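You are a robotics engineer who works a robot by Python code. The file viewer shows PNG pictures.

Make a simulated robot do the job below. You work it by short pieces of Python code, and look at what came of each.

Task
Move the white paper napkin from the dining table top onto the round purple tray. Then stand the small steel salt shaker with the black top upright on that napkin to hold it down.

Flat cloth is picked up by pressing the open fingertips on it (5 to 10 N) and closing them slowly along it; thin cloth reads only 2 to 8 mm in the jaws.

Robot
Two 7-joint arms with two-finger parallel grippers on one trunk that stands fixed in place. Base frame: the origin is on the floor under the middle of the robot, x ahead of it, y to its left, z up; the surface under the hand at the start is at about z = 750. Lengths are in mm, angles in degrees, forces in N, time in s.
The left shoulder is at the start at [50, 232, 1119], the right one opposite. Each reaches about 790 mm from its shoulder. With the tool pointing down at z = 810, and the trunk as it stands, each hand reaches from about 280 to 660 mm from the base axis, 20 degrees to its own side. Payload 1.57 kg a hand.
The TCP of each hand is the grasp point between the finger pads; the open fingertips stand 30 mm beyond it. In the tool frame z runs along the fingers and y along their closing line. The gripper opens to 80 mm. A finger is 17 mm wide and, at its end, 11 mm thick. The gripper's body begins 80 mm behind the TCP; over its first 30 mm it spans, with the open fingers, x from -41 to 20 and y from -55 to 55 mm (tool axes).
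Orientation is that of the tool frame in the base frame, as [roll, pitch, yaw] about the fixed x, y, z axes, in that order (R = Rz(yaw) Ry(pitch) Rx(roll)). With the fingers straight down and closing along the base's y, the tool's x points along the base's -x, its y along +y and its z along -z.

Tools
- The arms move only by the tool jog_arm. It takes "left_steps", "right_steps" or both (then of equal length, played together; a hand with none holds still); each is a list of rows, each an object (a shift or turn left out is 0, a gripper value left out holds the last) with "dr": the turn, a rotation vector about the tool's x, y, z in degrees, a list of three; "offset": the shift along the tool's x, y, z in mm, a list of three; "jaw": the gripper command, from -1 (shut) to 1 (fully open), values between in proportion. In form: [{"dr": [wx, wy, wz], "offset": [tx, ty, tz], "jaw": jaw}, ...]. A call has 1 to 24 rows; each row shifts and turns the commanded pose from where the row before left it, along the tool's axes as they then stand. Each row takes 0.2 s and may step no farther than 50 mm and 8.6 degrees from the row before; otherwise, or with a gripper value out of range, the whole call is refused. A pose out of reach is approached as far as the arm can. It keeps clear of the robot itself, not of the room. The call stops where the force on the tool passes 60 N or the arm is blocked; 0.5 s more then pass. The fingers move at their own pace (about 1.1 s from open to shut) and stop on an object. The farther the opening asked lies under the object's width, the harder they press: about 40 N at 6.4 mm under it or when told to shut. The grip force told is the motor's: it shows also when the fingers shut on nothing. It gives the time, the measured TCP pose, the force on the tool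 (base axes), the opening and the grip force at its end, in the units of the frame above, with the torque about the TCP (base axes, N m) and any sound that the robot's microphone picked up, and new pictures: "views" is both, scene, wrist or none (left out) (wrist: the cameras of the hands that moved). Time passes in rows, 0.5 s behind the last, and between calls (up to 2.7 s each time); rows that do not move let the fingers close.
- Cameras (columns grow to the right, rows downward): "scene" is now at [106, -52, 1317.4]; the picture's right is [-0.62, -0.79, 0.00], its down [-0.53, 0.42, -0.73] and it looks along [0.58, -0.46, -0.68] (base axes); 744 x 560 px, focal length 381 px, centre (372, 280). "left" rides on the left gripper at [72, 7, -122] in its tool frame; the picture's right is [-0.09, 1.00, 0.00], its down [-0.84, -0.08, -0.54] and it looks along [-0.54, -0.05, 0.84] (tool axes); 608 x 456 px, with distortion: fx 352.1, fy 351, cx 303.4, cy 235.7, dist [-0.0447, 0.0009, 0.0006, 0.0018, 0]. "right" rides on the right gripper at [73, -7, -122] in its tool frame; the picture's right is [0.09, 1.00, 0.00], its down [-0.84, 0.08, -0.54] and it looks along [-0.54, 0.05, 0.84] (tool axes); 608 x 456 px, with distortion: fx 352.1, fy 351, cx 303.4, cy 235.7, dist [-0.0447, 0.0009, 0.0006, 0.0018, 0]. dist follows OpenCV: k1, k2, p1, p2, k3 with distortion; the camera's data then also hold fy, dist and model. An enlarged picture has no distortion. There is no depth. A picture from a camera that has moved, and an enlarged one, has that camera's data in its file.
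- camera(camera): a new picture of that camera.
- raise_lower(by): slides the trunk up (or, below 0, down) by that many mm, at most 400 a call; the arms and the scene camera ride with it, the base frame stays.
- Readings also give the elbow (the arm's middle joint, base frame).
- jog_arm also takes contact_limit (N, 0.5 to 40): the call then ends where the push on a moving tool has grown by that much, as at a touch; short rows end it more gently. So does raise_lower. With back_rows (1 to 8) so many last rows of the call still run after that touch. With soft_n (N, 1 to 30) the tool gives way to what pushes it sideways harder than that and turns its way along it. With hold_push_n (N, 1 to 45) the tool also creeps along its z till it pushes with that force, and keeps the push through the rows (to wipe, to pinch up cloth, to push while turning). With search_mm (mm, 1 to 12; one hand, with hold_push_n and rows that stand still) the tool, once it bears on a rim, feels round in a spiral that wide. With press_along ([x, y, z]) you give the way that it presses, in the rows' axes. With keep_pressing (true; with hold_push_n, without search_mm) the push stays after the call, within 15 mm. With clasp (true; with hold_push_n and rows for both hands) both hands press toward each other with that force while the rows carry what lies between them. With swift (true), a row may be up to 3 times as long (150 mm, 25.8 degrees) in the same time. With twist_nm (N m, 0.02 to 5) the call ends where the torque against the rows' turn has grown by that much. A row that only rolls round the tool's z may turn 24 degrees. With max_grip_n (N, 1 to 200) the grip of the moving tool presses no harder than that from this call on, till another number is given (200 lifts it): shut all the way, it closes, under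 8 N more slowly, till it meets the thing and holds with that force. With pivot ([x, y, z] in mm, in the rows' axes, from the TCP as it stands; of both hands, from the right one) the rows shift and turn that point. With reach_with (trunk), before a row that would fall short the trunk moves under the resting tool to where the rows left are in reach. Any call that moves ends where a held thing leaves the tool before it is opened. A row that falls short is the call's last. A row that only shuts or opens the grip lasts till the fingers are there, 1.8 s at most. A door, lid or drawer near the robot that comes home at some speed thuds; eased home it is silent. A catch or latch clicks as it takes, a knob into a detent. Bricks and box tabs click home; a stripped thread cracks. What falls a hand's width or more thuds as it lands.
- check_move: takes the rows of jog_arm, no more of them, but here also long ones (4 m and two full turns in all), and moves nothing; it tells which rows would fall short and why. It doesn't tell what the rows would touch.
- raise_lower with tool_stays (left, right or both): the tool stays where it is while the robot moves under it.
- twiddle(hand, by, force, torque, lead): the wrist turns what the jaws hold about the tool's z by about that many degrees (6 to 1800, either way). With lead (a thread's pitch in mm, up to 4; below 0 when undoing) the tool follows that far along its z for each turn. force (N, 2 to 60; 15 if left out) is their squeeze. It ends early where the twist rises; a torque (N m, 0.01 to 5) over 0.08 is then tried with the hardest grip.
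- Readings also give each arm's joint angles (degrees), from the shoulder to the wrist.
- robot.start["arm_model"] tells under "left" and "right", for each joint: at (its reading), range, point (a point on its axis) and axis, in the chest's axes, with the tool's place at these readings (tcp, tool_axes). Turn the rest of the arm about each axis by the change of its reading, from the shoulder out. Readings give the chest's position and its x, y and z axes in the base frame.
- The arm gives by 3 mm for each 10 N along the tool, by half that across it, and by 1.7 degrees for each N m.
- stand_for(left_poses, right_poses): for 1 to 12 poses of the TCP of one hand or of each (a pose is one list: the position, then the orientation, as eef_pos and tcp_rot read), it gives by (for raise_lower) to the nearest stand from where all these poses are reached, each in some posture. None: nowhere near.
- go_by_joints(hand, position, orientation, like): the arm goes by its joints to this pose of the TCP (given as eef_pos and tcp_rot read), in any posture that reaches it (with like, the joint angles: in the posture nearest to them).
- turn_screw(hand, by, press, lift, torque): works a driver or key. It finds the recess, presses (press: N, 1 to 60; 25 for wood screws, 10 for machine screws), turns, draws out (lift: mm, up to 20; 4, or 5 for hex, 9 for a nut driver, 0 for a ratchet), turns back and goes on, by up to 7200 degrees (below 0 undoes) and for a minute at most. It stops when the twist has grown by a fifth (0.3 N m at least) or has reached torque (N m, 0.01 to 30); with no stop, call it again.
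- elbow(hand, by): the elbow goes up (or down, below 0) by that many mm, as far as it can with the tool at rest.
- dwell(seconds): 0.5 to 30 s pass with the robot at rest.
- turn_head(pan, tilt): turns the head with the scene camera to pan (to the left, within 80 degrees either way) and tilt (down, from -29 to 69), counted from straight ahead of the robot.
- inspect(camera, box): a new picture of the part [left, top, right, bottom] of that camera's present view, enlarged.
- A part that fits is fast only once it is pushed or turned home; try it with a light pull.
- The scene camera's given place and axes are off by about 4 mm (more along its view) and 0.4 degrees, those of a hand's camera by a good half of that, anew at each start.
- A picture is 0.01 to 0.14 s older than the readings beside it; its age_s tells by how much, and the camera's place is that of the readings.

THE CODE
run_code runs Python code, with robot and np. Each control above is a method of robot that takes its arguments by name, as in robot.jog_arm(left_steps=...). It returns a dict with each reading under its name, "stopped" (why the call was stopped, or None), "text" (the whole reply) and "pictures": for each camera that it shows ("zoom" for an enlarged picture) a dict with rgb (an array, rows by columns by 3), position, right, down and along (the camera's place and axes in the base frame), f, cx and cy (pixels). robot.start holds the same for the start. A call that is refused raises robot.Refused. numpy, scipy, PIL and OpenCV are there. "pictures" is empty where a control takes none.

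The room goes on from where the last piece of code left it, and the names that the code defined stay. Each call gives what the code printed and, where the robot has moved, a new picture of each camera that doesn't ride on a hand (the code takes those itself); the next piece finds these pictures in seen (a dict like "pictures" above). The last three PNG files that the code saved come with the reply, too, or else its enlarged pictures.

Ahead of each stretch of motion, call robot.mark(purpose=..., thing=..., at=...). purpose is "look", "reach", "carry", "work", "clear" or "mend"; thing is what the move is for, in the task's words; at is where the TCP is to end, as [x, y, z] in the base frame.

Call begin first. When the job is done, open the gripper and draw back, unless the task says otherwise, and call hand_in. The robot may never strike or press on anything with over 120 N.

Request:
begin()

```text
The code runs in /workdir/runs/start0.
clock: 0.0
left_eef_pos: [440.0, -43.0, 1074.4]
left_tcp_rot: [180.0, 0.0, -179.9]
left_wrist_force: [-0.6, -0.3, -0.1]
left_ft_torque: [0.0, -0.03, 0.01]
left_finger_gap: 80.2
left_gripper_force: 0.1
left_joint angles: [106.7, -0.8, -80.3, 66.6, -77.9, 105.0, -109.6]
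left_elbow: [332.8, 208.1, 1207.1]
right_eef_pos: [272.5, -387.9, 1010.9]
right_tcp_rot: [-179.9, -0.1, 180.0]
right_wrist_force: [-0.2, -0.7, -0.3]
right_ft_torque: [0.04, 0.0, -0.02]
right_finger_gap: 80.0
right_gripper_force: 0.0
right_joint angles: [20.9, 127.0, -18.2, 128.0, 121.7, -74.7, 20.9]
right_elbow: [4.9, -472.8, 1287.1]
trunk travel left (down, up): [-287.0, 155.0]
chest position: [0.3, 0.3, 1118.6]
chest axes: [[1.0, 0.0002, 0.0], [-0.0002, 1.0, 0.0], [0.0, 0.0, 1.0]]
head pan, tilt: [-38.3, 42.7]
at 0 s; pictures: scene
```

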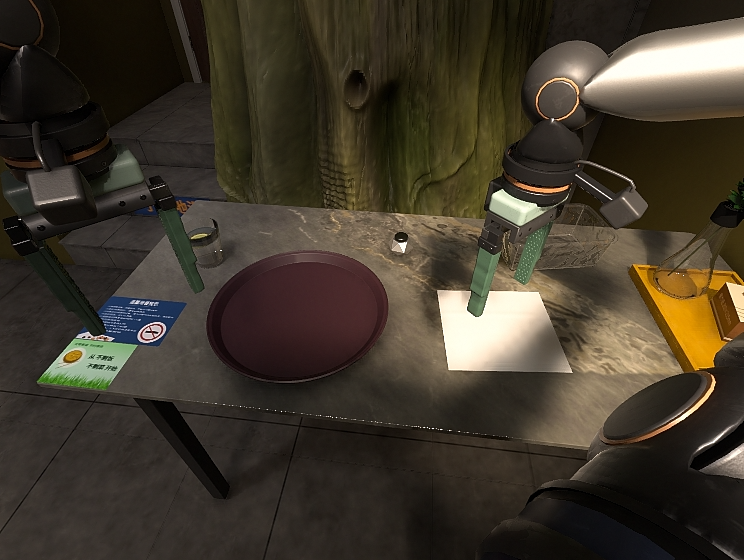

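```python
from PIL import Image
import json
print({k:v for k,v in robot.start.items() if k not in('pictures','text')})
S=robot.start['pictures']['scene']
print({k:v for k,v in S.items() if k!='rgb'})
def save(p,n): Image.fromarray(p['rgb']).save(n)
z=robot.inspect(camera='scene',box=[370,215,430,270])['pictures']['zoom']; save(z,'z1.png')
z2=robot.inspect(camera='scene',box=[420,270,590,390])['pictures']['zoom']; save(z2,'z2.png')
r=robot.camera(camera='right')['pictures']['right']; save(r,'r.png')
print({k:v for k,v in z.items() if k!='rgb'}, z['rgb'].shape)
print({k:v for k,v in r.items() if k!='rgb'})
```

```text
{'stopped': None, 'clock': 0.0, 'left_eef_pos': [440.0, -43.0, 1074.4], 'left_tcp_rot': [180.0, 0.0, -179.9], 'left_wrist_force': [-0.6, -0.3, -0.1], 'left_ft_torque': [0.0, -0.03, 0.01], 'left_finger_gap': 80.2, 'left_gripper_force': 0.1, 'left_joint angles': [106.7, -0.8, -80.3, 66.6, -77.9, 105.0, -109.6], 'left_elbow': [332.8, 208.1, 1207.1], 'right_eef_pos': [272.5, -387.9, 1010.9], 'right_tcp_rot': [-179.9, -0.1, 180.0], 'right_wrist_force': [-0.2, -0.7, -0.3], 'right_ft_torque': [0.04, 0.0, -0.02], 'right_finger_gap': 80.0, 'right_gripper_force': 0.0, 'right_joint angles': [20.9, 127.0, -18.2, 128.0, 121.7, -74.7, 20.9], 'right_elbow': [4.9, -472.8, 1287.1], 'trunk travel left (down, up)': [-287.0, 155.0], 'chest position': [0.3, 0.3, 1118.6], 'chest axes': [[1.0, 0.0002, 0.0], [-0.0002, 1.0, 0.0], [0.0, 0.0, 1.0]], 'head pan, tilt': [-38.3, 42.7], 'arm_model': {'left': {'at': [106.74, -0.82, -80.32, 66.58, -77.92, 104.99, -109.56], 'range': [[-66.0, 170.0], [-23.0, 147.0], [-147.0, 147.0], [2.0, 144.0], [-164.0, 164.0], [-115.0, 115.0], [-172.0, 172.0]], 'point': [[50.0, 167.7, 0.0], [50.0, 232.1, 0.0], [134.6, 230.8, 25.5], [330.7, 208.2, 88.0], [378.3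, 132.8, 115.6], [441.1, -43.6, 165.7], [441.1, -43.6, 110.7]], 'axis': [[0.0, -1.0, 0.0], [-0.2881, 0.0, 0.9576], [-0.9575, 0.0142, -0.2881], [0.2817, -0.1682, -0.9446], [-0.3238, 0.9101, -0.2586], [0.9422, 0.3351, -0.0002], [0.0002, -0.0001, 1.0]], 'slides': [False, False, False, False, False, False, False], 'tcp': [441.0, -43.6, -44.3], 'tool_axes': [[-1.0, -0.0004, 0.0002], [-0.0004, 1.0, 0.0001], [-0.0002, 0.0001, -1.0]]}, 'right': {'at': [20.85, 126.97, -18.23, 128.01, 121.72, -74.67, 20.87], 'range': [[-66.0, 170.0], [-23.0, 147.0], [-147.0, 147.0], [2.0, 144.0], [-164.0, 164.0], [-115.0, 115.0], [-172.0, 172.0]], 'point': [[50.0, -167.7, 0.0], [50.0, -232.1, 0.0], [31.1, -302.7, 49.7], [6.5, -471.1, 167.6], [97.3, -454.7, 153.7], [272.0, -388.1, 102.6], [272.0, -388.1, 47.6]], 'axis': [[0.0, -1.0, 0.0], [-0.9345, 0.0, -0.356], [-0.2141, -0.7989, 0.5621], [0.0223, 0.5713, 0.8205], [0.9013, 0.3437, -0.2638], [0.3563, -0.9344, 0.0001], [0.0006, 0.0001, -1.0]], 'slides': [False, False, False, False, False, False, False], 'tcp': [272.1, -388.1, -107.4], 'tool_axes': [[-1.0, 0.0, -0.0006], [0.0, 1.0, 0.0001], [0.0006, 0.0001, -1.0]]}}}
{'position': array([ 106. ,  -52. , 1317.4]), 'right': array([-0.6191, -0.7853,  0.    ]), 'down': array([-0.5325,  0.4198, -0.735 ]), 'along': array([ 0.5772, -0.455 , -0.6781]), 'f': 381.2, 'cx': 372.0, 'cy': 280.0, 'age_s': 0.034}
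{'position': array([ 106. ,  -52. , 1317.4]), 'right': array([-0.6191, -0.7853,  0.    ]), 'down': array([-0.5325,  0.4198, -0.735 ]), 'along': array([ 0.5772, -0.455 , -0.6781]), 'f': 3880.9, 'cx': 86.9, 'cy': 661.8, 'age_s': 0.034} (560, 744, 3)
{'position': array([ 199.2, -395.5, 1132. ]), 'right': array([-9.200e-02,  9.957e-01,  1.000e-04]), 'down': array([0.8364, 0.0772, 0.5427]), 'along': array([ 0.5404,  0.0501, -0.8399]), 'f': 352.1, 'cx': 303.4, 'cy': 235.7, 'fy': 351.0, 'dist': array([-0.0447,  0.0009,  0.0006,  0.0018,  0.    ]), 'model': 'radial', 'age_s': 0.022}
at 0 s; pictures: z1.png, z2.png, r.png
```

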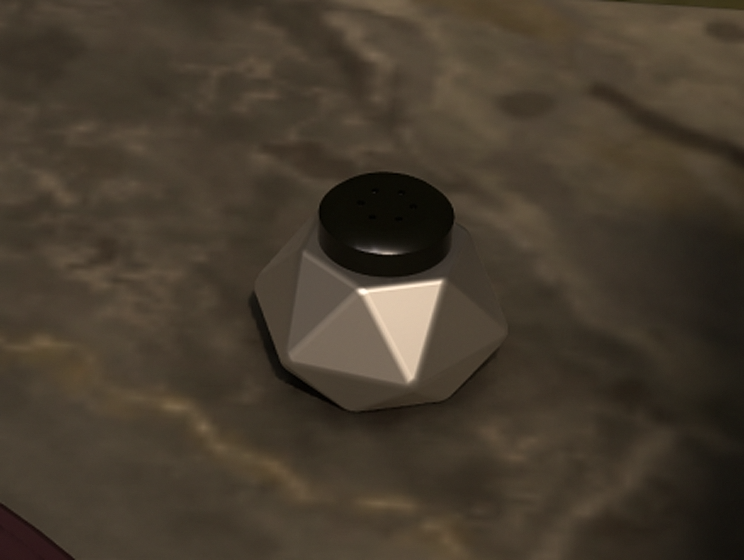

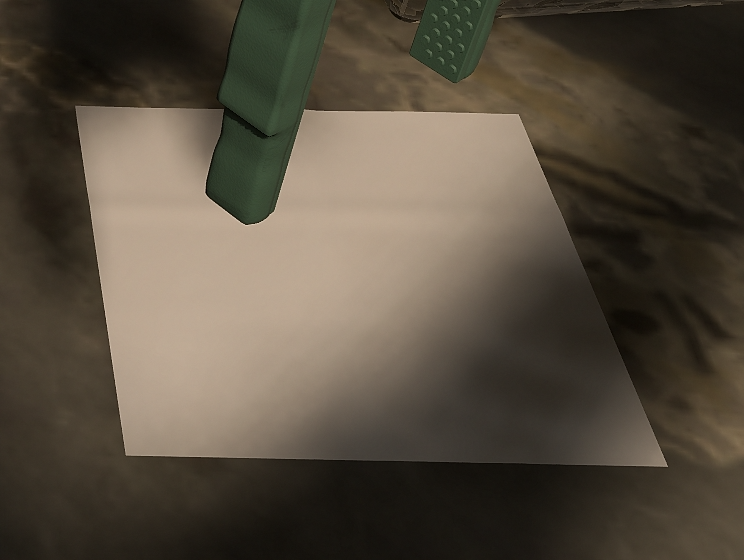

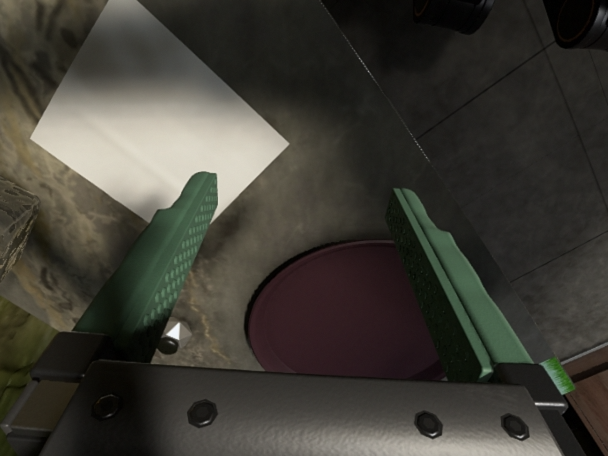

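```python
import cv2
from scipy.spatial.transform import Rotation as Rot
def ray(p,u,v):
    if 'dist' in p and p.get('dist') is not None:
        K=np.array([[p['f'],0,p['cx']],[0,p.get('fy',p['f']),p['cy']],[0,0,1]])
        x,y=cv2.undistortPoints(np.array([[[u,v]]],float),K,np.array(p['dist'],float))[0,0]
    else:
        x,y=(u-p['cx'])/p['f'],(v-p['cy'])/p['f']
    d=np.array(p['along'])+x*np.array(p['right'])+y*np.array(p['down'])
    return np.array(p['position'],float),d/np.linalg.norm(d)
def onz(p,u,v,z):
    o,d=ray(p,u,v); return o+d*(z-o[2])/d[2]
def tri(*rs):
    A=np.zeros((3,3));b=np.zeros(3)
    for o,d in rs:
        M=np.eye(3)-np.outer(d,d);A+=M;b+=M@o
    x=np.linalg.solve(A,b)
    return x,[float(np.linalg.norm(np.cross(x-o,d))) for o,d in rs]
def proj(p,X):
    v=np.array(X,float)-p['position']
    x,y=v@p['right']/(v@p['along']),v@p['down']/(v@p['along'])
    if p.get('dist') is not None:
        k1,k2,p1,p2,k3=p['dist'];r2=x*x+y*y;s=1+k1*r2+k2*r2*r2
        x,y=x*s+2*p1*x*y+p2*(r2+2*x*x),y*s+p1*(r2+2*y*y)+2*p2*x*y
    return np.array([p['cx']+p['f']*x,p['cy']+p.get('fy',p['f'])*y])
np.set_printoptions(precision=1,suppress=True)
for a,b in [((126,455),(289,144)),((520,114),(30,137))]:
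    print(tri(ray(z2,*a),ray(r,*b)))
cs=[(76,106),(520,114),(668,466),(126,455)]
for c in cs: print(onz(z2,*c,750))
print('cap',tri(ray(z,386,205),ray(r,170,346)))
z3=robot.inspect(camera='scene',box=[195,235,405,393])['pictures']['zoom']; save(z3,'z3.png')
l=robot.camera(camera='left')['pictures']['left']; save(l,'l.png')
z4=robot.inspect(camera='right',box=[130,300,220,368])['pictures']['zoom']; save(z4,'z4.png')
```

```text
(array([ 327.8, -400. ,  741.1]), [0.6457292472631257, 0.6457292472630677])
(array([ 346. , -703. ,  736.1]), [0.09367546930005645, 0.09367546930009696])
[ 477.3 -522.3  750. ]
[ 340.1 -687.4  750. ]
[ 186.9 -559.8  750. ]
[ 323.7 -394.5  750. ]
cap (array([ 631.5, -553.6,  790.7]), [1.2594336328848357, 1.2594336328850093])
at 0 s; pictures: z3.png, l.png, z4.png
```

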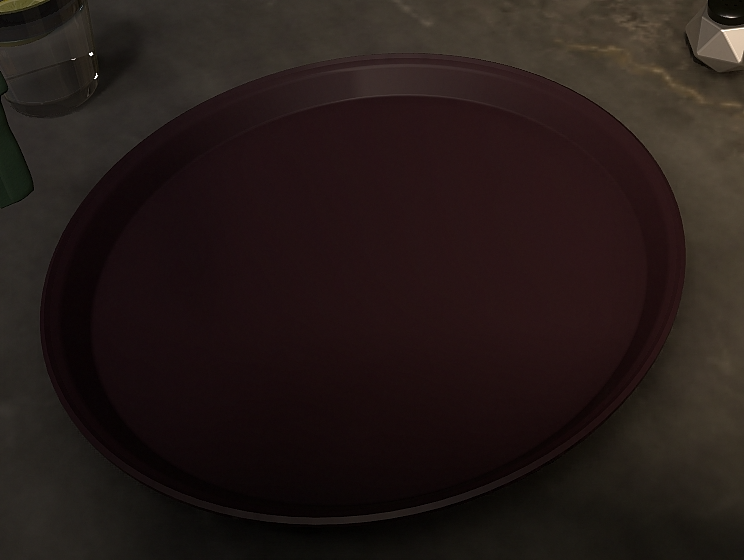

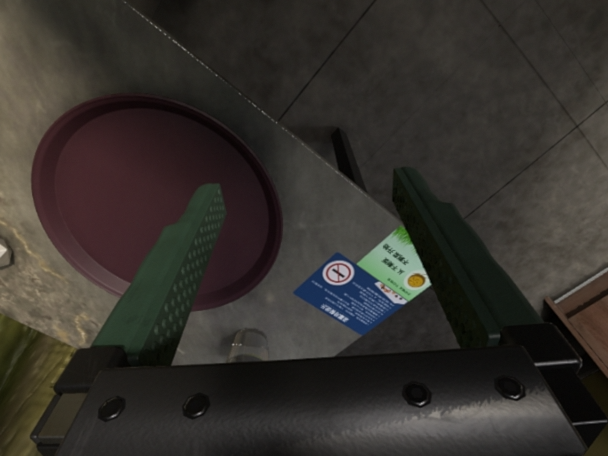

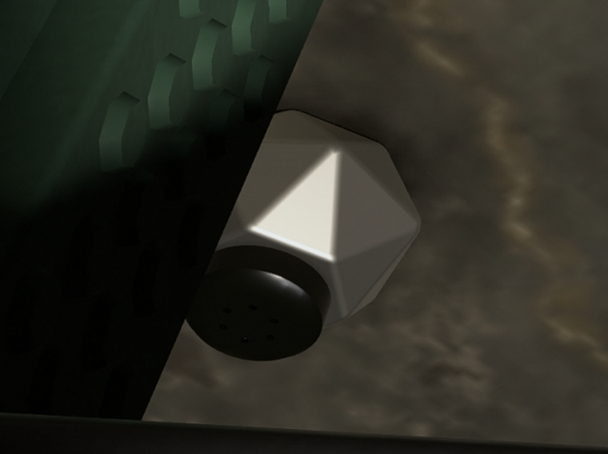

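```python
z5=robot.inspect(camera='scene',box=[25,280,195,408])['pictures']['zoom']; save(z5,'z5.png')
z6=robot.inspect(camera='left',box=[280,215,450,342])['pictures']['zoom']; save(z6,'z6.png')
z7=robot.inspect(camera='left',box=[0,85,310,318])['pictures']['zoom']; save(z7,'z7.png')
print('cap',tri(ray(z,387,204),ray(z4,249,323)))
for a,b in [((411,381),(336,151)),((362,291),(332,259)),((443,281),(251,229)),((290,359),(419,222))]:
    print(tri(ray(z,*a),ray(z4,*b)))
```

```text
cap (array([ 637.7, -559.3,  788.2]), [1.393909529033, 1.3939095290329124])
(array([ 612.2, -546. ,  758.7]), [1.4834451037862495, 1.483445103785893])
(array([ 626.9, -542.7,  777.5]), [1.5571560490811531, 1.557156049081186])
(array([ 618.3, -559.9,  777.5]), [1.633364591699429, 1.6333645916993305])
(array([ 634.9, -528.8,  759. ]), [1.1169057504289759, 1.1169057504287447])
at 0 s; pictures: z5.png, z6.png, z7.png
```

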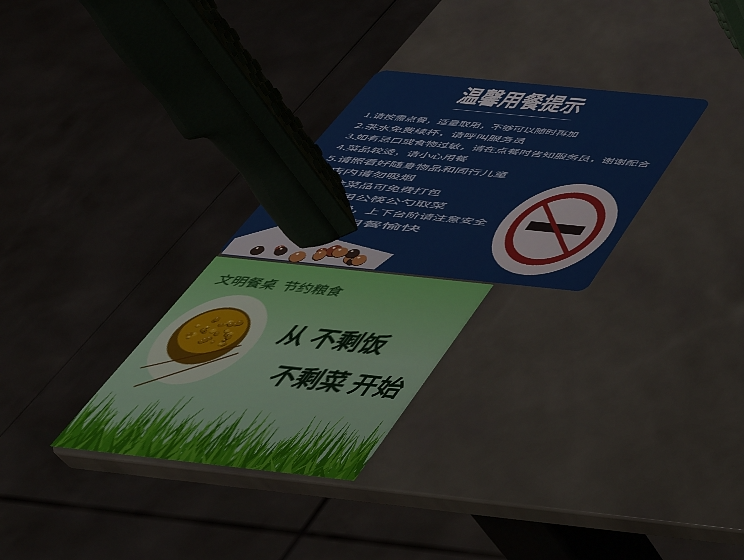

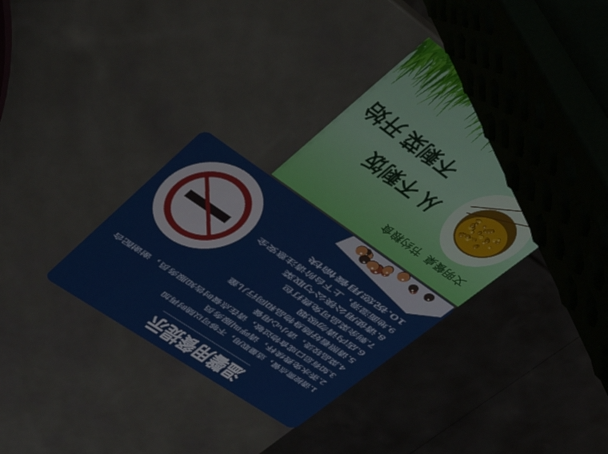

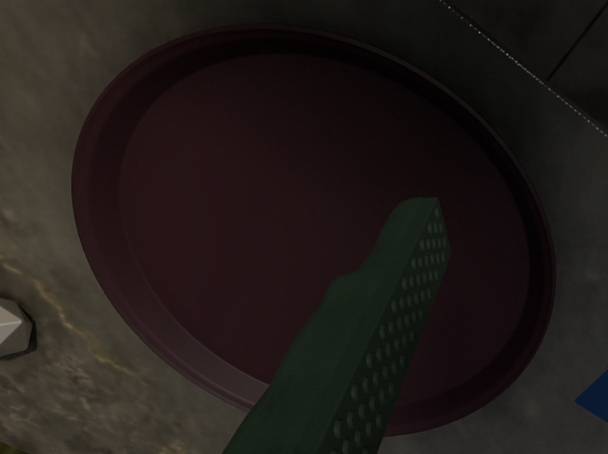

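```python
for a,b in [((555,229),(207,206)),((493,284),(272,174)),((354,479),(427,38)),((217,256),(457,307))]:
    print(tri(ray(z5,*a),ray(z6,*b)))
from scipy.optimize import least_squares
def circ(P):
    P=np.array(P)[:,:2]
    s=least_squares(lambda x:np.linalg.norm(P-x[:2],axis=1)-x[2],[*P.mean(0),100]);return s.x,np.abs(s.fun).max()
rim3=[(41,325),(400,53),(686,250),(310,524),(600,108),(150,132),(100,455),(600,422)]
rim7=[(71,185),(262,23),(556,270),(400,436),(150,347),(450,92),(130,64)]
fl3=[(400,96),(92,325),(647,252),(230,142),(580,148)]
fl7=[(120,195),(285,54),(529,265),(200,342),(420,400)]
for zz in (745,750,755,760,765,770,775,780):
    print(zz,'rim',circ([onz(z3,*q,zz) for q in rim3]),circ([onz(z7,*q,zz) for q in rim7]))
for zz in (740,745,750,755):
    print(zz,'floor',circ([onz(z3,*q,zz) for q in fl3]),circ([onz(z7,*q,zz) for q in fl7]))
for zz in (740,745,750):
    C=np.array([onz(z2,*c,zz) for c in cs]);print(C.mean(0),[np.linalg.norm(C[i]-C[i-1]).round(1) for i in range(4)],np.degrees(np.arctan2(*(C[0]-C[1])[1::-1])))
    print('  hand',onz(r,289,144,zz),onz(r,30,137,zz),C[3],C[1])
```

```text
(array([727.6, -12.9, 755.5]), [1.4829507288114674, 1.4829507288114518])
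(array([711.9,  16.2, 756.1]), [1.1784093011049468, 1.1784093011049148])
(array([649.8,  82.2, 752.2]), [1.641476219819727, 1.6414762198197403])
(array([805.4, 105.5, 751.3]), [1.5656501316036437, 1.5656501316035316])
745 rim (array([ 626.4, -270.7,  184. ]), np.float64(1.448687759095975)) (array([ 615.3, -277.8,  186. ]), np.float64(1.1585437277599624))
750 rim (array([ 621.9, -268.7,  182.4]), np.float64(1.4360332502360222)) (array([ 612.6, -275.2,  183.9]), np.float64(1.145722304419138))
755 rim (array([ 617.3, -266.8,  180.7]), np.float64(1.4233787451618412)) (array([ 609.9, -272.5,  181.9]), np.float64(1.1329008787017756))
760 rim (array([ 612.8, -264.9,  179.1]), np.float64(1.4107242380903529)) (array([ 607.2, -269.8,  179.8]), np.float64(1.1200794586983989))
765 rim (array([ 608.2, -263. ,  177.5]), np.float64(1.3980697368468213)) (array([ 604.4, -267.2,  177.7]), np.float64(1.1072580379954786))
770 rim (array([ 603.7, -261.1,  175.9]), np.float64(1.3854152269998963)) (array([ 601.7, -264.5,  175.7]), np.float64(1.0944366151304052))
775 rim (array([ 599.1, -259.2,  174.3]), np.float64(1.3727607232038395)) (array([ 599. , -261.8,  173.6]), np.float64(1.0816151946413584))
780 rim (array([ 594.6, -257.3,  172.7]), np.float64(1.3601062194901772)) (array([ 596.3, -259.2,  171.6]), np.float64(1.068793769124568))
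740 floor (array([ 611.8, -266. ,  157.6]), np.float64(0.9621274144859058)) (array([ 607.8, -270.5,  158.1]), np.float64(0.6110468776859932))
745 floor (array([ 607.4, -264.1,  156.2]), np.float64(0.9537958644474429)) (array([ 605.2, -268. ,  156.3]), np.float64(0.6043585349934517))
750 floor (array([ 603. , -262.3,  154.8]), np.float64(0.9454643143673991)) (array([ 602.6, -265.4,  154.6]), np.float64(0.5976701920983771))
755 floor (array([ 598.6, -260.4,  153.5]), np.float64(0.9371327651659271)) (array([ 600. , -262.8,  152.9]), np.float64(0.5909818513360676))
[ 336.  -549.6  740. ] [np.float64(203.3), np.float64(218.5), np.float64(202.9), np.float64(218.3)] 50.26524172431731
  hand [ 328.8 -399.9  740. ] [ 344.6 -700.   740. ] [ 327.5 -400.6  740. ] [ 344.2 -698.6  740. ]
[ 334.  -545.3  745. ] [np.float64(201.6), np.float64(216.6), np.float64(201.2), np.float64(216.4)] 50.265241724317356
  hand [ 327.2 -399.9  745. ] [ 342.7 -696.1  745. ] [ 325.6 -397.6  745. ] [ 342.2 -693.   745. ]
[ 332. -541.  750.] [np.float64(199.8), np.float64(214.7), np.float64(199.4), np.float64(214.6)] 50.265241724317335
  hand [ 325.5 -399.8  750. ] [ 340.9 -692.2  750. ] [ 323.7 -394.5  750. ] [ 340.1 -687.4  750. ]
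at 0 s; pictures: none, as the robot has not moved
```

```python
a=robot.inspect(camera='right',box=[20,0,300,230])['pictures']['zoom']; save(a,'a.png')
b=robot.inspect(camera='scene',box=[510,285,580,338])['pictures']['zoom']; save(b,'b.png')
c=robot.inspect(camera='scene',box=[470,180,744,386])['pictures']['zoom']; save(c,'c.png')
```

```text
at 0 s; pictures: a.png, b.png, c.png
```

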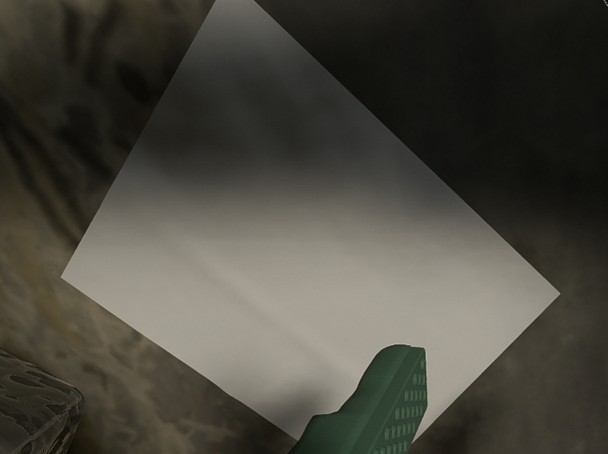

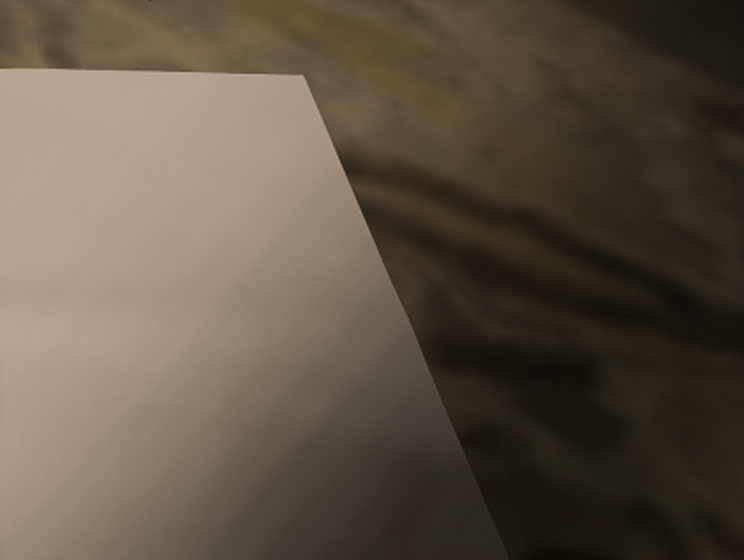

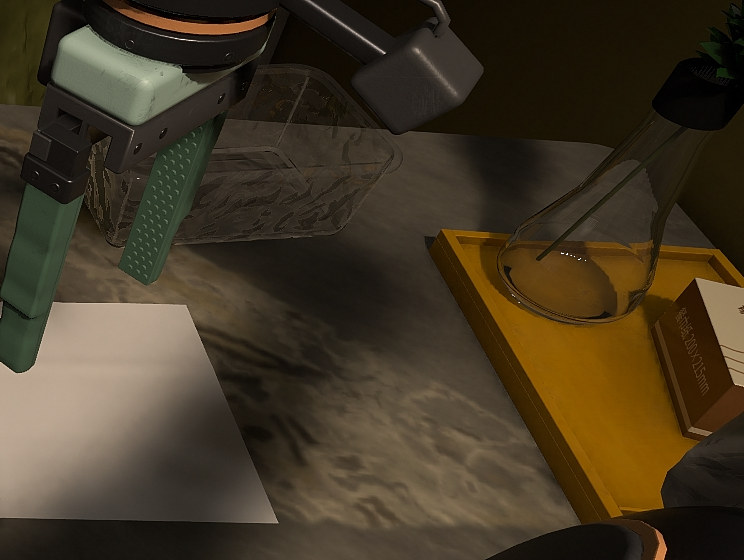

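```python
from scipy.spatial.transform import Slerp
from scipy.interpolate import CubicSpline, PchipInterpolator
last=robot.start
def pose(res=None):
    res=res or last
    return np.array(res['right_eef_pos'],float),Rot.from_euler('xyz',res['right_tcp_rot'],degrees=True)
R0=Rot.from_matrix(np.diag([-1.,1,-1]))
def ori(az,out=0,side=0):
    # az: heading of the hand; out: fingers lean along heading; side: fingers lean to heading's left
    return Rot.from_euler('z',az,degrees=True)*Rot.from_euler('y',-out,degrees=True)*Rot.from_euler('x',side,degrees=True)*R0
def P6(p,R): return [float(x) for x in (*p,*R.as_euler('xyz',degrees=True))]
def jw(mm): return float(np.clip(mm/40-1,-1,1))
def torows(ps,Rs,jaws=None,start=None):
    p,R=start or pose(); rows=[]
    for i,(q,Q) in enumerate(zip(ps,Rs)):
        row={'offset':[float(x) for x in R.inv().apply(np.array(q)-p)],'dr':[float(x) for x in (R.inv()*Q).as_rotvec(degrees=True)]}
        if jaws is not None and jaws[i] is not None: row['jaw']=jaws[i]
        rows.append(row);p,R=np.array(q),Q
    return rows
def path(wps,n,jaw=None,start=None):
    p,R=start or pose()
    P=np.array([p]+[w[0] for w in wps],float);RR=Rot.concatenate([R]+[w[1] for w in wps])
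    d=[max(np.linalg.norm(P[i+1]-P[i]),4*np.degrees((RR[i].inv()*RR[i+1]).magnitude()),1e-3) for i in range(len(wps))]
    s=np.r_[0,np.cumsum(d)];s/=s[-1]
    t=np.arange(1,n+1)/n;e=np.clip(0.5-0.5*np.cos(np.pi*t),0,1)*0.8+0.2*t
    ps=PchipInterpolator(s,P)(e);Rs=Slerp(s,RR)(np.clip(e,0,1))
    rows=torows(ps,[Rs[i] for i in range(n)],[jaw]*n,start=(p,R))
    print('max step',max(np.linalg.norm(x['offset']) for x in rows).round(1),max(np.linalg.norm(x['dr']) for x in rows).round(1))
    return rows
def show(res):
    print({k:res.get(k) for k in ('stopped','clock','right_eef_pos','right_tcp_rot','right_wrist_force','right_ft_torque','right_finger_gap','right_gripper_force','right_joint angles','right_elbow','chest position')})
def jog(rows,**k):
    global last
    last=robot.jog_arm(right_steps=rows,**k);show(last);return last
def dirv(a): return np.array([np.cos(np.radians(a)),np.sin(np.radians(a)),0])
U,V=dirv(-39.7),dirv(50.3);Z=np.array([0,0,1.])
NC=np.array([333,-544,0.]);TC=np.array([602,-264,0.])
G=NC+V*(107.5-48)
print(G)
rows=path([(G+Z*850,ori(-39.7)),(G+Z*792,ori(-39.7))],11,jaw=jw(60))
print(robot.check_move(right_steps=rows)['text'])
for az in (-39.7,-20,-10,0,10):
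    d=dirv(az+90)
    ps=[G+Z*785,G+Z*970,TC-d*90+Z*950,TC-d*30+Z*850,TC+d*60+Z*782];Rs=[ori(-39.7),ori(-39.7),ori(az),ori(az),ori(az)]
    print(az,robot.check_move(right_steps=torows(ps,Rs))['text'])
for out in (30,35,40,45):
    print(out,robot.check_move(right_steps=torows([np.array([625,-550,782.])],[ori(-27,out)]))['text'])
```

```text
[ 371.  -498.2    0. ]
max step 37.2 6.6
every row is in reach
-39.7 right hand would fall short: row 5 (row 5: joint 4 at its end (1 is at the shoulder); short by 35.0 mm and 0.0 degrees; no clear posture reaches the last pose from here; it does with the tool turned by [3.0, -30.0, 0.0] degrees about the base axes; with reach_with the robot looks for a place from which the rows are in reach)
-20 right hand would fall short: row 5 (row 5: joint 4 at its end (1 is at the shoulder); short by 10.0 mm and 0.0 degrees; the last pose is in reach with the trunk moved by -50.0 mm; with reach_with the robot looks for a place from which the rows are in reach)
-10 every row is in reach
0 every row is in reach
10 every row is in reach
30 every row is in reach
35 every row is in reach
40 every row is in reach
45 every row is in reach
at 0 s; pictures: scene
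```

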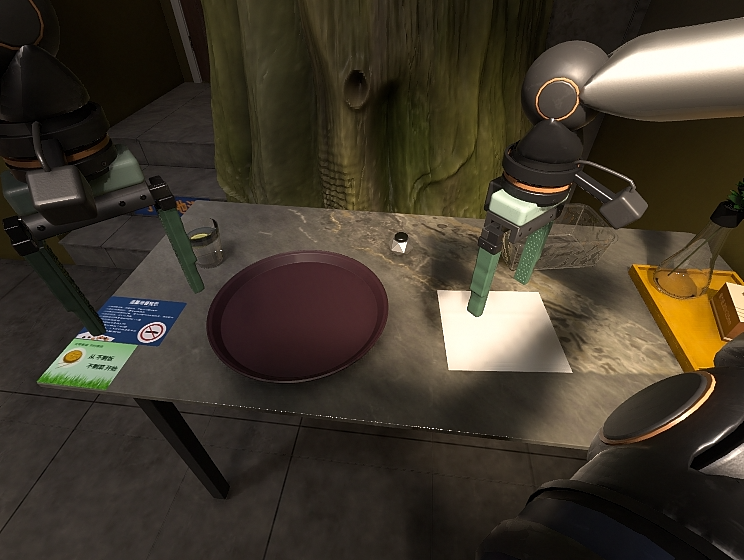

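```python
robot.mark(purpose='reach',thing='white paper napkin',at=[float(G[0]),float(G[1]),780])
res=jog(rows,views='wrist')
w=res['pictures']['right'];save(w,'w.png')
a=robot.inspect(camera='scene',box=[420,265,590,393])['pictures']['zoom']; save(a,'a.png')
```

```text
{'stopped': None, 'clock': 2.7, 'right_eef_pos': [371.4, -497.9, 792.4], 'right_tcp_rot': [-180.0, 0.1, 140.2], 'right_wrist_force': [-0.9, -0.1, 0.4], 'right_ft_torque': [0.02, 0.01, 0.02], 'right_finger_gap': 59.8, 'right_gripper_force': 0.2, 'right_joint angles': [-47.2, 114.8, 5.9, 91.4, 111.2, -47.7, 44.9], 'right_elbow': [156.4, -499.7, 1190.0], 'chest position': [1.0, -0.6, 1117.9]}
at 3 s; pictures: scene, w.png, a.png
```

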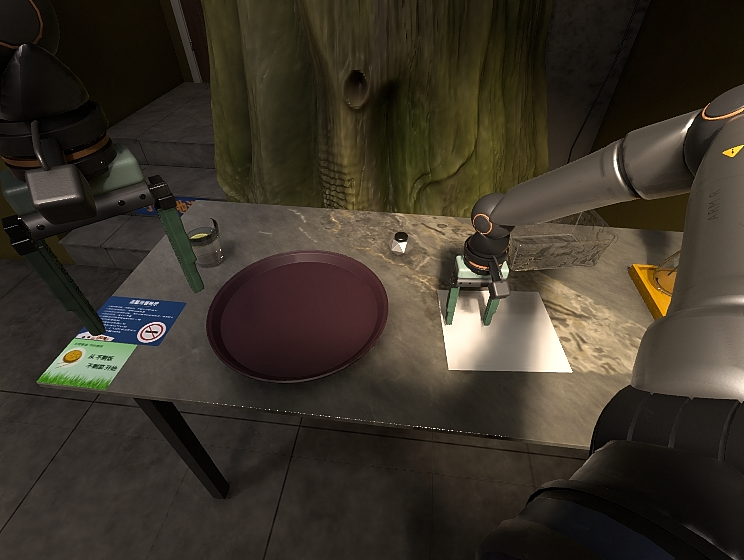

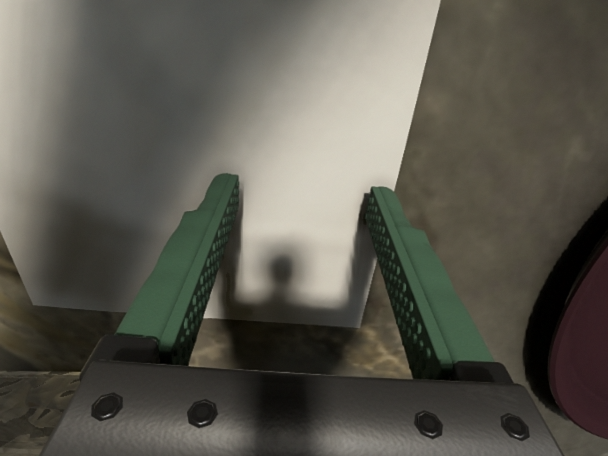

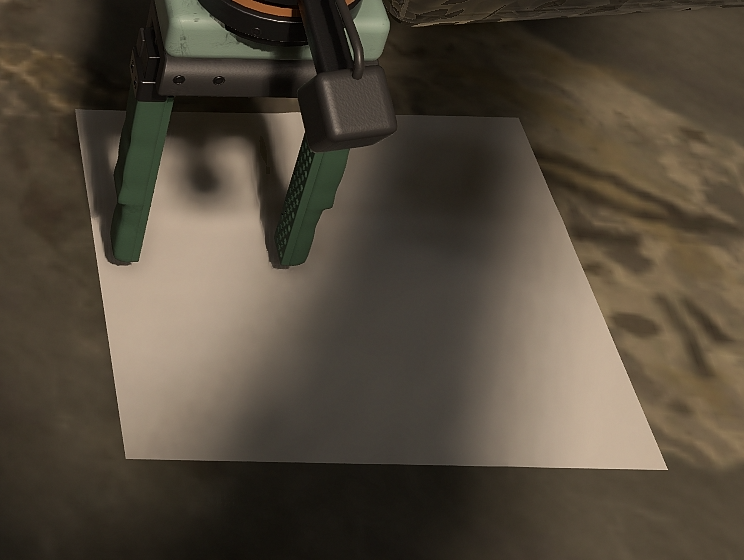

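```python
p,R=pose()
for q in [(440,2),(396,186),(359,328),(34,305)]:
    X=onz(w,*q,750);print(X,'u',(X-p)@U,'v',(X-p)@V)
print(tri(ray(w,359,328),ray(z2,76,106)),tri(ray(w,34,305),ray(z2,520,114)))
```

```text
[ 337.5 -410.9  750. ] u -81.66839596010557 v 45.229160102928184
[ 399.3 -461.5  750. ] u -1.7965746225807944 v 45.86972317862261
[ 479.  -528.1  750. ] u 102.05020706175368 v 45.48054813749451
[ 342.2 -693.6  750. ] u 102.47730596500253 v -169.21551754173439
(array([ 483.2, -529.4,  743.8]), [1.7846019073167825, 1.7846019073170487]) (array([ 340. , -684.9,  754.2]), [1.8486289856898444, 1.8486289856897944])
at 3 s; pictures: none, as the robot has not moved
```

```python
rows=[{'offset':[0,-1.5,4]},{'offset':[0,-1.5,4]}]+[{'offset':[0,0,1.5]}]*8
res=jog(rows,contact_limit=3)
print(res['text'])
```

```text
{'stopped': "stopped in row 6 (right hand): the force on the tool changed by as much as was asked; the commanded pose now lies on the row's line, as far along as the tool got", 'clock': 4.4, 'right_eef_pos': [370.0, -499.5, 781.1], 'right_tcp_rot': [-180.0, 0.1, 140.2], 'right_wrist_force': [-0.5, -0.4, -0.3], 'right_ft_torque': [0.0, -0.03, 0.02], 'right_finger_gap': 59.8, 'right_gripper_force': 0.0, 'right_joint angles': [-50.1, 114.6, 7.0, 90.5, 111.3, -46.2, 44.4], 'right_elbow': [159.1, -500.1, 1182.5], 'chest position': [0.9, -0.5, 1117.8]}
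clock: 4.4
left_eef_pos: [440.0, -42.9, 1074.4]
left_tcp_rot: [180.0, 0.0, -179.9]
left_wrist_force: [-0.2, 0.5, 0.4]
left_ft_torque: [0.0, 0.02, 0.02]
left_finger_gap: 80.2
left_gripper_force: 0.1
left_joint angles: [106.8, -0.8, -80.3, 66.5, -77.9, 105.1, -109.6]
left_elbow: [330.6, 207.4, 1205.3]
right_eef_pos: [370.0, -499.5, 781.1]
right_tcp_rot: [-180.0, 0.1, 140.2]
right_wrist_force: [-0.5, -0.4, -0.3]
right_ft_torque: [0.0, -0.03, 0.02]
right_finger_gap: 59.8
right_gripper_force: 0.0
right_joint angles: [-50.1, 114.6, 7.0, 90.5, 111.3, -46.2, 44.4]
right_elbow: [159.1, -500.1, 1182.5]
right joints allow a turn about the tool's z of: [160.0, -220.0]
trunk travel left (down, up): [-287.0, 156.0]
chest position: [0.9, -0.5, 1117.8]
chest axes: [[1.0, 0.0, 0.0001], [0.0, 1.0, -0.0001], [-0.0001, 0.0001, 1.0]]
head pan, tilt: [-38.3, 42.7]
stopped in row 6 (right hand): the force on the tool changed by as much as was asked; the commanded pose now lies on the row's line, as far along as the tool got
at 4 s; pictures: scene
```

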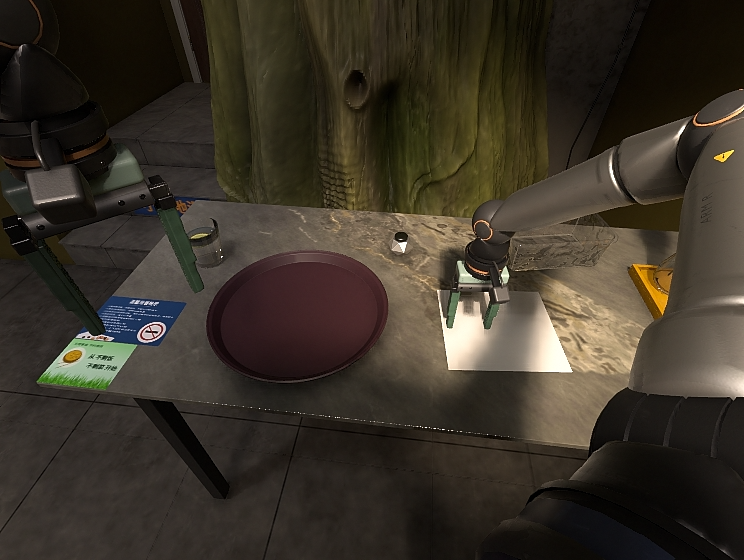

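```python
robot.mark(purpose='work',thing='white paper napkin',at=[370,-499.5,780])
rows=[{}]*4+[{'jaw':jw(g)} for g in (55,50,45,40,35,30,25,20,15)]+[{'jaw':-1}]*2
res=jog(rows,hold_push_n=7,views='wrist')
w=res['pictures']['right'];save(w,'w.png')
a=robot.inspect(camera='scene',box=[420,265,590,393])['pictures']['zoom']; save(a,'a.png')
```

```text
{'stopped': None, 'clock': 9.8, 'right_eef_pos': [370.3, -499.2, 780.8], 'right_tcp_rot': [179.9, 0.2, 140.3], 'right_wrist_force': [-0.9, -0.7, 6.3], 'right_ft_torque': [-0.03, -0.01, 0.0], 'right_finger_gap': 1.8, 'right_gripper_force': 40.2, 'right_joint angles': [-50.3, 114.5, 7.2, 90.4, 111.1, -46.1, 44.4], 'right_elbow': [159.1, -500.1, 1182.5], 'chest position': [0.6, -0.2, 1117.9]}
at 10 s; pictures: scene, w.png, a.png
```

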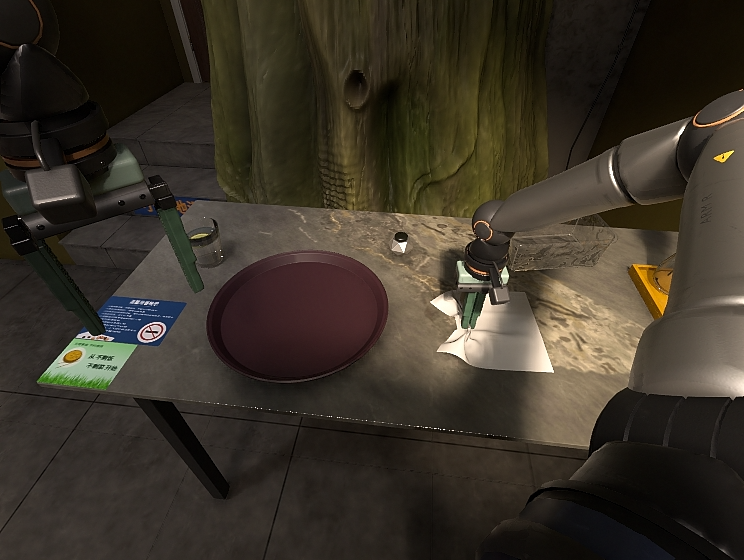

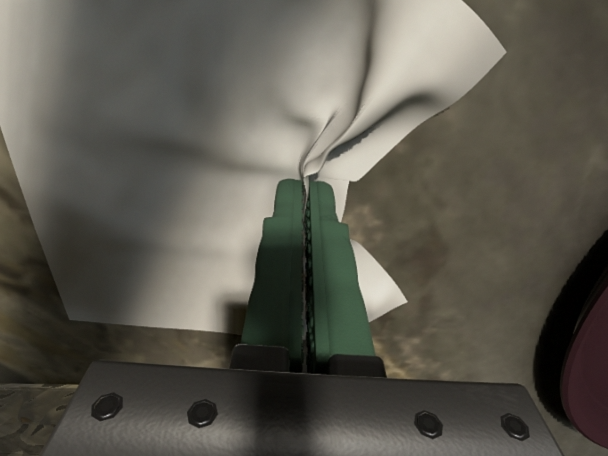

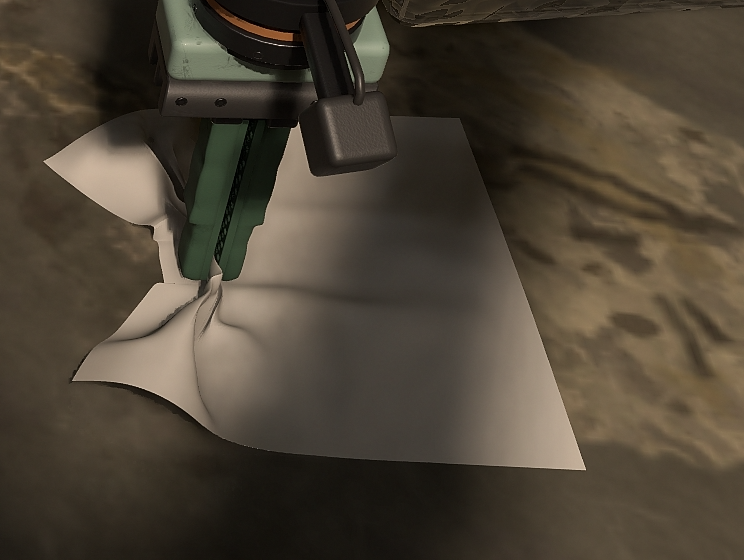

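```python
robot.mark(purpose='carry',thing='white paper napkin',at=[602,-200,784])
p,R=pose()
rows=path([(p+Z*70+V*3,ori(-39)),(np.array([400,-475,965.]),ori(-33))],10)
res=jog(rows,views='wrist')
w=res['pictures']['right'];save(w,'w.png')
a=robot.inspect(camera='scene',box=[370,170,600,343])['pictures']['zoom']; save(a,'a.png')
```

```text
max step 27.1 1.4
{'stopped': None, 'clock': 12.2, 'right_eef_pos': [399.8, -476.5, 960.5], 'right_tcp_rot': [-180.0, -0.2, 146.9], 'right_wrist_force': [0.0, -0.2, -0.3], 'right_ft_torque': [0.03, -0.03, 0.01], 'right_finger_gap': 1.8, 'right_gripper_force': 40.3, 'right_joint angles': [-22.1, 121.0, 5.7, 92.3, 119.3, -71.8, 38.3], 'right_elbow': [124.2, -482.5, 1253.1], 'chest position': [-1.3, 0.3, 1116.9]}
at 12 s; pictures: scene, w.png, a.png
```

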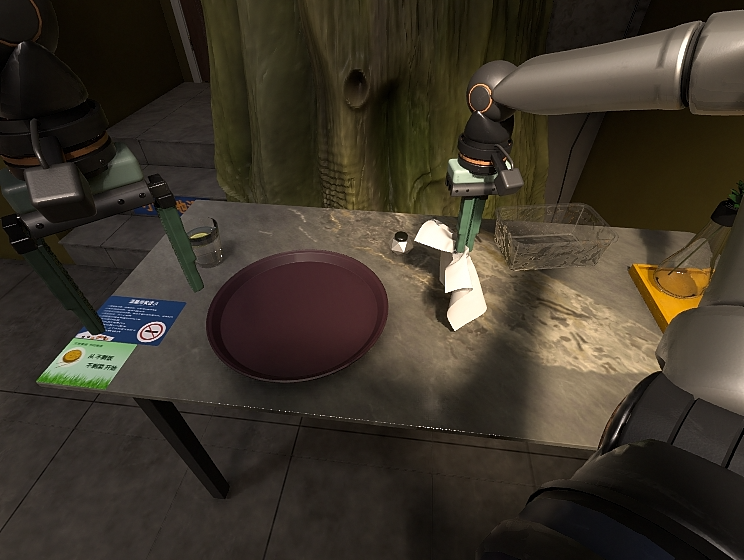

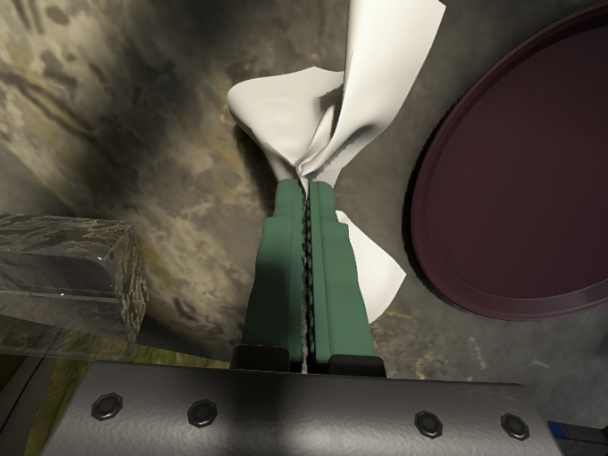

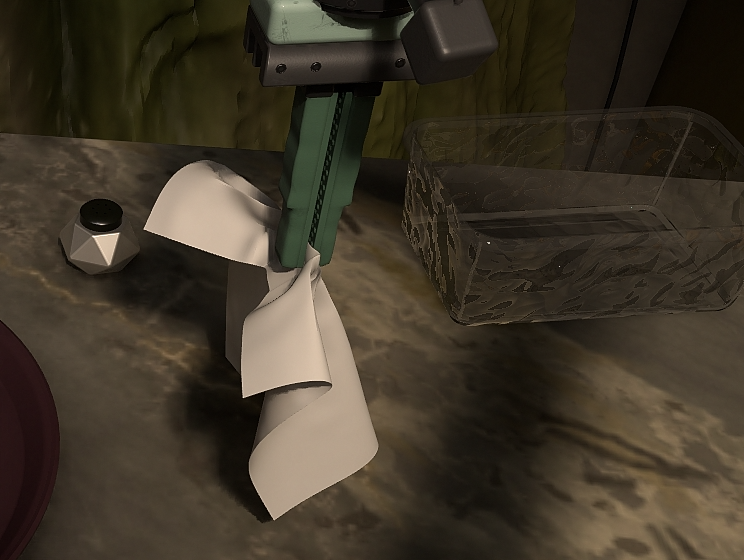

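```python
p,R=pose()
for qa,qw in [((274,519),(314,66)),((243,397),(446,6)),((144,230),(406,275)),((378,450),(228,95)),((378,450),(314,66))]:
    X,e=tri(ray(a,*qa),ray(w,*qw));print(X,e,R.inv().apply(X-p))
tip=p+R.apply([0,0,30])
for zz in (750,760,770,780,790,800,820):
    X=onz(a,274,519,zz);print(X,np.linalg.norm(X-tip).round(),R.inv().apply(X-p),proj(w,X))
b=robot.inspect(camera='right',box=[200,0,470,202])['pictures']['zoom']; save(b,'b.png')
```

```text
[ 370.1 -453.5  768.9] [1.4564271643297175, 1.4564271643295932] [ 36.8   3.  191.8]
[ 358.6 -390.3  914.1] [0.6335693745201341, 0.6335693745201617] [81.4 49.8 46.7]
[ 491.3 -451.7  905.2] [1.7053592043249814, 1.7053592043246848] [-63.3  70.7  55. ]
[ 355.2 -521.1  793.5] [0.32171594534612413, 0.3217159453460943] [ 12.4 -61.7 167. ]
[ 343.  -457.4  858.1] [19.554568763078485, 19.55456876307851] [ 57.7 -15.  102.6]
[ 377.8 -468.   750. ] 182.0 [ 22.4  -4.9 210.6] [301.5  78.9]
[ 373.  -460.6  760. ] 173.0 [ 30.5  -1.3 200.6] [306.4  71.1]
[ 368.2 -453.3  770. ] 165.0 [ 38.5   2.2 190.6] [311.8  62.7]
[ 363.4 -445.9  780. ] 158.0 [ 46.6   5.7 180.7] [317.6  53.4]
[ 358.6 -438.6  790. ] 151.0 [ 54.7   9.3 170.7] [324.   43.4]
[ 353.7 -431.2  800. ] 146.0 [ 62.8  12.8 160.7] [331.1  32.3]
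[ 344.1 -416.5  820. ] 137.0 [ 78.9  19.9 140.8] [347.5   6.6]
at 14 s; pictures: b.png
```

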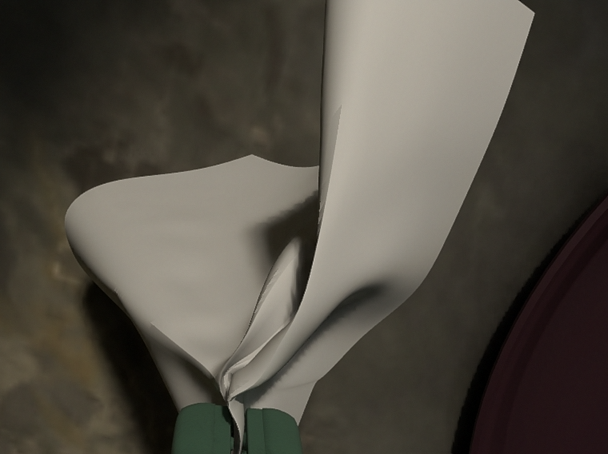

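```python
AZ=-10;D=dirv(AZ+90)
def dp(s,h): return TC+D*(s-128)+Z*(783+h)
wps=[(np.array([490,-465,984.]),ori(-21,1)),(np.array([562,-428,978.]),ori(-12,2)),(dp(0,162),ori(AZ,2)),(dp(40,143),ori(AZ,2)),(dp(85,112),ori(AZ,2))]
rows=path(wps,18)
print(robot.check_move(right_steps=rows)['text'])
robot.mark(purpose='carry',thing='white paper napkin',at=[float(x) for x in dp(163,0)])
res=jog(rows,views='wrist')
w=res['pictures']['right'];save(w,'w.png')
a=robot.inspect(camera='scene',box=[195,215,425,388])['pictures']['zoom']; save(a,'a.png')
b=robot.inspect(camera='left',box=[0,85,310,318])['pictures']['zoom']; save(b,'b.png')
```

```text
max step 28.3 2.9
right hand would fall short: row 12, 13, 14, 15, 16, 18 (row 12: joint 1, 2 at its end (1 is at the shoulder); short by 11.0 mm and 0.0 degrees; another posture of the arm reaches the last pose; with reach_with the robot looks for a place from which the rows are in reach)
{'stopped': None, 'clock': 16.9, 'right_eef_pos': [577.3, -387.2, 946.5], 'right_tcp_rot': [179.8, 2.5, 169.7], 'right_wrist_force': [0.7, 0.7, -0.6], 'right_ft_torque': [-0.02, -0.04, -0.02], 'right_finger_gap': 1.9, 'right_gripper_force': 40.0, 'right_joint angles': [-66.3, 146.5, 39.4, 49.7, 129.1, -75.0, 13.1], 'right_elbow': [288.7, -384.0, 1204.1], 'chest position': [1.2, 0.3, 1118.6]}
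at 17 s; pictures: scene, w.png, a.png, b.png
```

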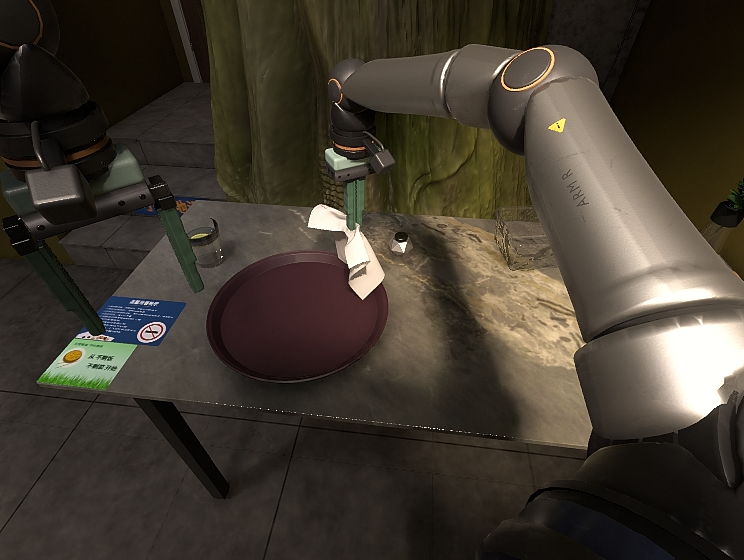

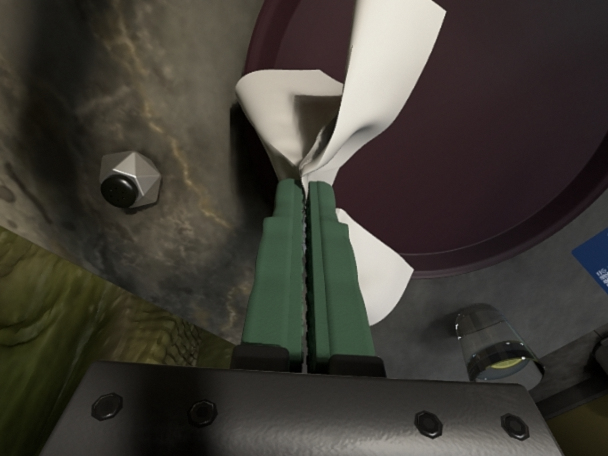

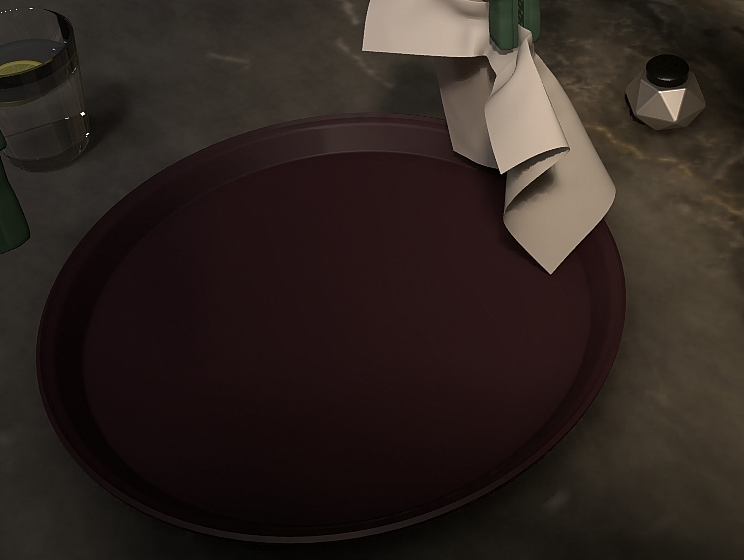

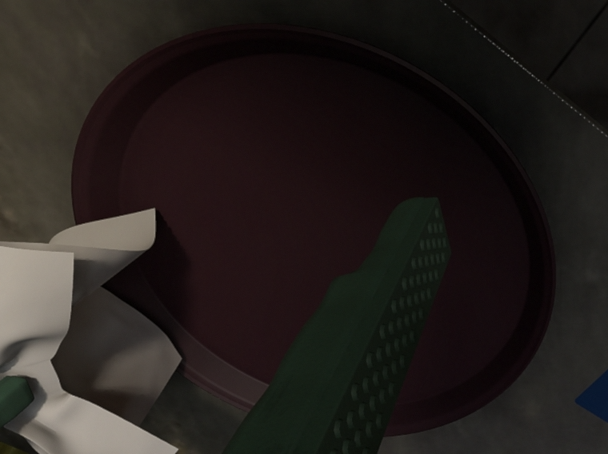

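```python
print(res['text'][-420:])
zs=robot.inspect(camera='right',box=[80,142,180,217])['pictures']['zoom']; save(zs,'zs.png')
AM=robot.start['arm_model']['right']
def fk(q,chest=np.array([0.5,0,1118.4])):
    Rm=np.eye(3);t=np.zeros(3);el=None
    for i in range(7):
        ax=np.array(AM['axis'][i]);pt=np.array(AM['point'][i])
        if i==3: el=Rm@pt+t
        Ri=Rot.from_rotvec(ax/np.linalg.norm(ax)*np.radians(q[i]-AM['at'][i])).as_matrix()
        t=t+Rm@(pt-Ri@pt);Rm=Rm@Ri
    return Rm@np.array(AM['tcp'])+t+chest,Rot.from_matrix(Rm@np.array(AM['tool_axes']).T),el+chest
def ik(p,R,ez,q0):
    def f(q):
        a,b,e=fk(q);return np.r_[a-p,3*(R.inv()*b).as_rotvec(degrees=True),0.3*(e[2]-ez)]
    s=least_squares(f,q0);return s.x,np.abs(s.fun).max().round(1)
q=np.array(last['right_joint angles']);p,R=pose();print(fk(q)[0],fk(q)[2]);print(AM['range'])
for dz in range(0,-161,-20):
    q,e=ik(p,R,1204+dz,q);print(dz,q,e)
```

```text
.0, 1204.1]
right hand out of reach, approached as far as the arm can: row 12 (row 12: joint 1, 2 at its end (1 is at the shoulder); short by 10.0 mm and 0.0 degrees)
right joints allow a turn about the tool's z of: [160.0, -180.0]
trunk travel left (down, up): [-287.0, 156.0]
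chest position: [1.2, 0.3, 1118.6]
chest axes: [[1.0, 0.0, 0.0001], [0.0, 1.0, 0.0001], [-0.0001, -0.0001, 1.0]]
head pan, tilt: [-38.3, 42.7]
[ 578.8 -387.3  947. ] [ 288.  -384.  1205.7]
[[-66.0, 170.0], [-23.0, 147.0], [-147.0, 147.0], [2.0, 144.0], [-164.0, 164.0], [-115.0, 115.0], [-172.0, 172.0]]
0 [-66.6 145.7  41.1  50.3 127.4 -75.4  13.8] 0.0
-20 [-71.7 142.1  56.   50.3 115.  -80.2  16.8] 0.0
-40 [-77.3 139.9  70.1  50.3 104.3 -85.   18.5] 0.0
-60 [-83.2 138.8  84.1  50.3  94.2 -89.7  19.3] 0.0
-80 [-89.3 138.9  98.   50.3  84.3 -94.4  19.2] 0.0
-100 [-95.3 140.1 112.1  50.3  74.1 -99.2  18.3] 0.0
-120 [-100.9  142.6  126.6   50.3   62.8 -104.    16.3] 0.0
-140 [-106.   146.7  142.2   50.3   49.2 -109.    12.8] 0.0
-160 [-110.2  153.5  161.4   50.3   29.9 -114.1    6.1] 0.0
at 18 s; pictures: zs.png
```

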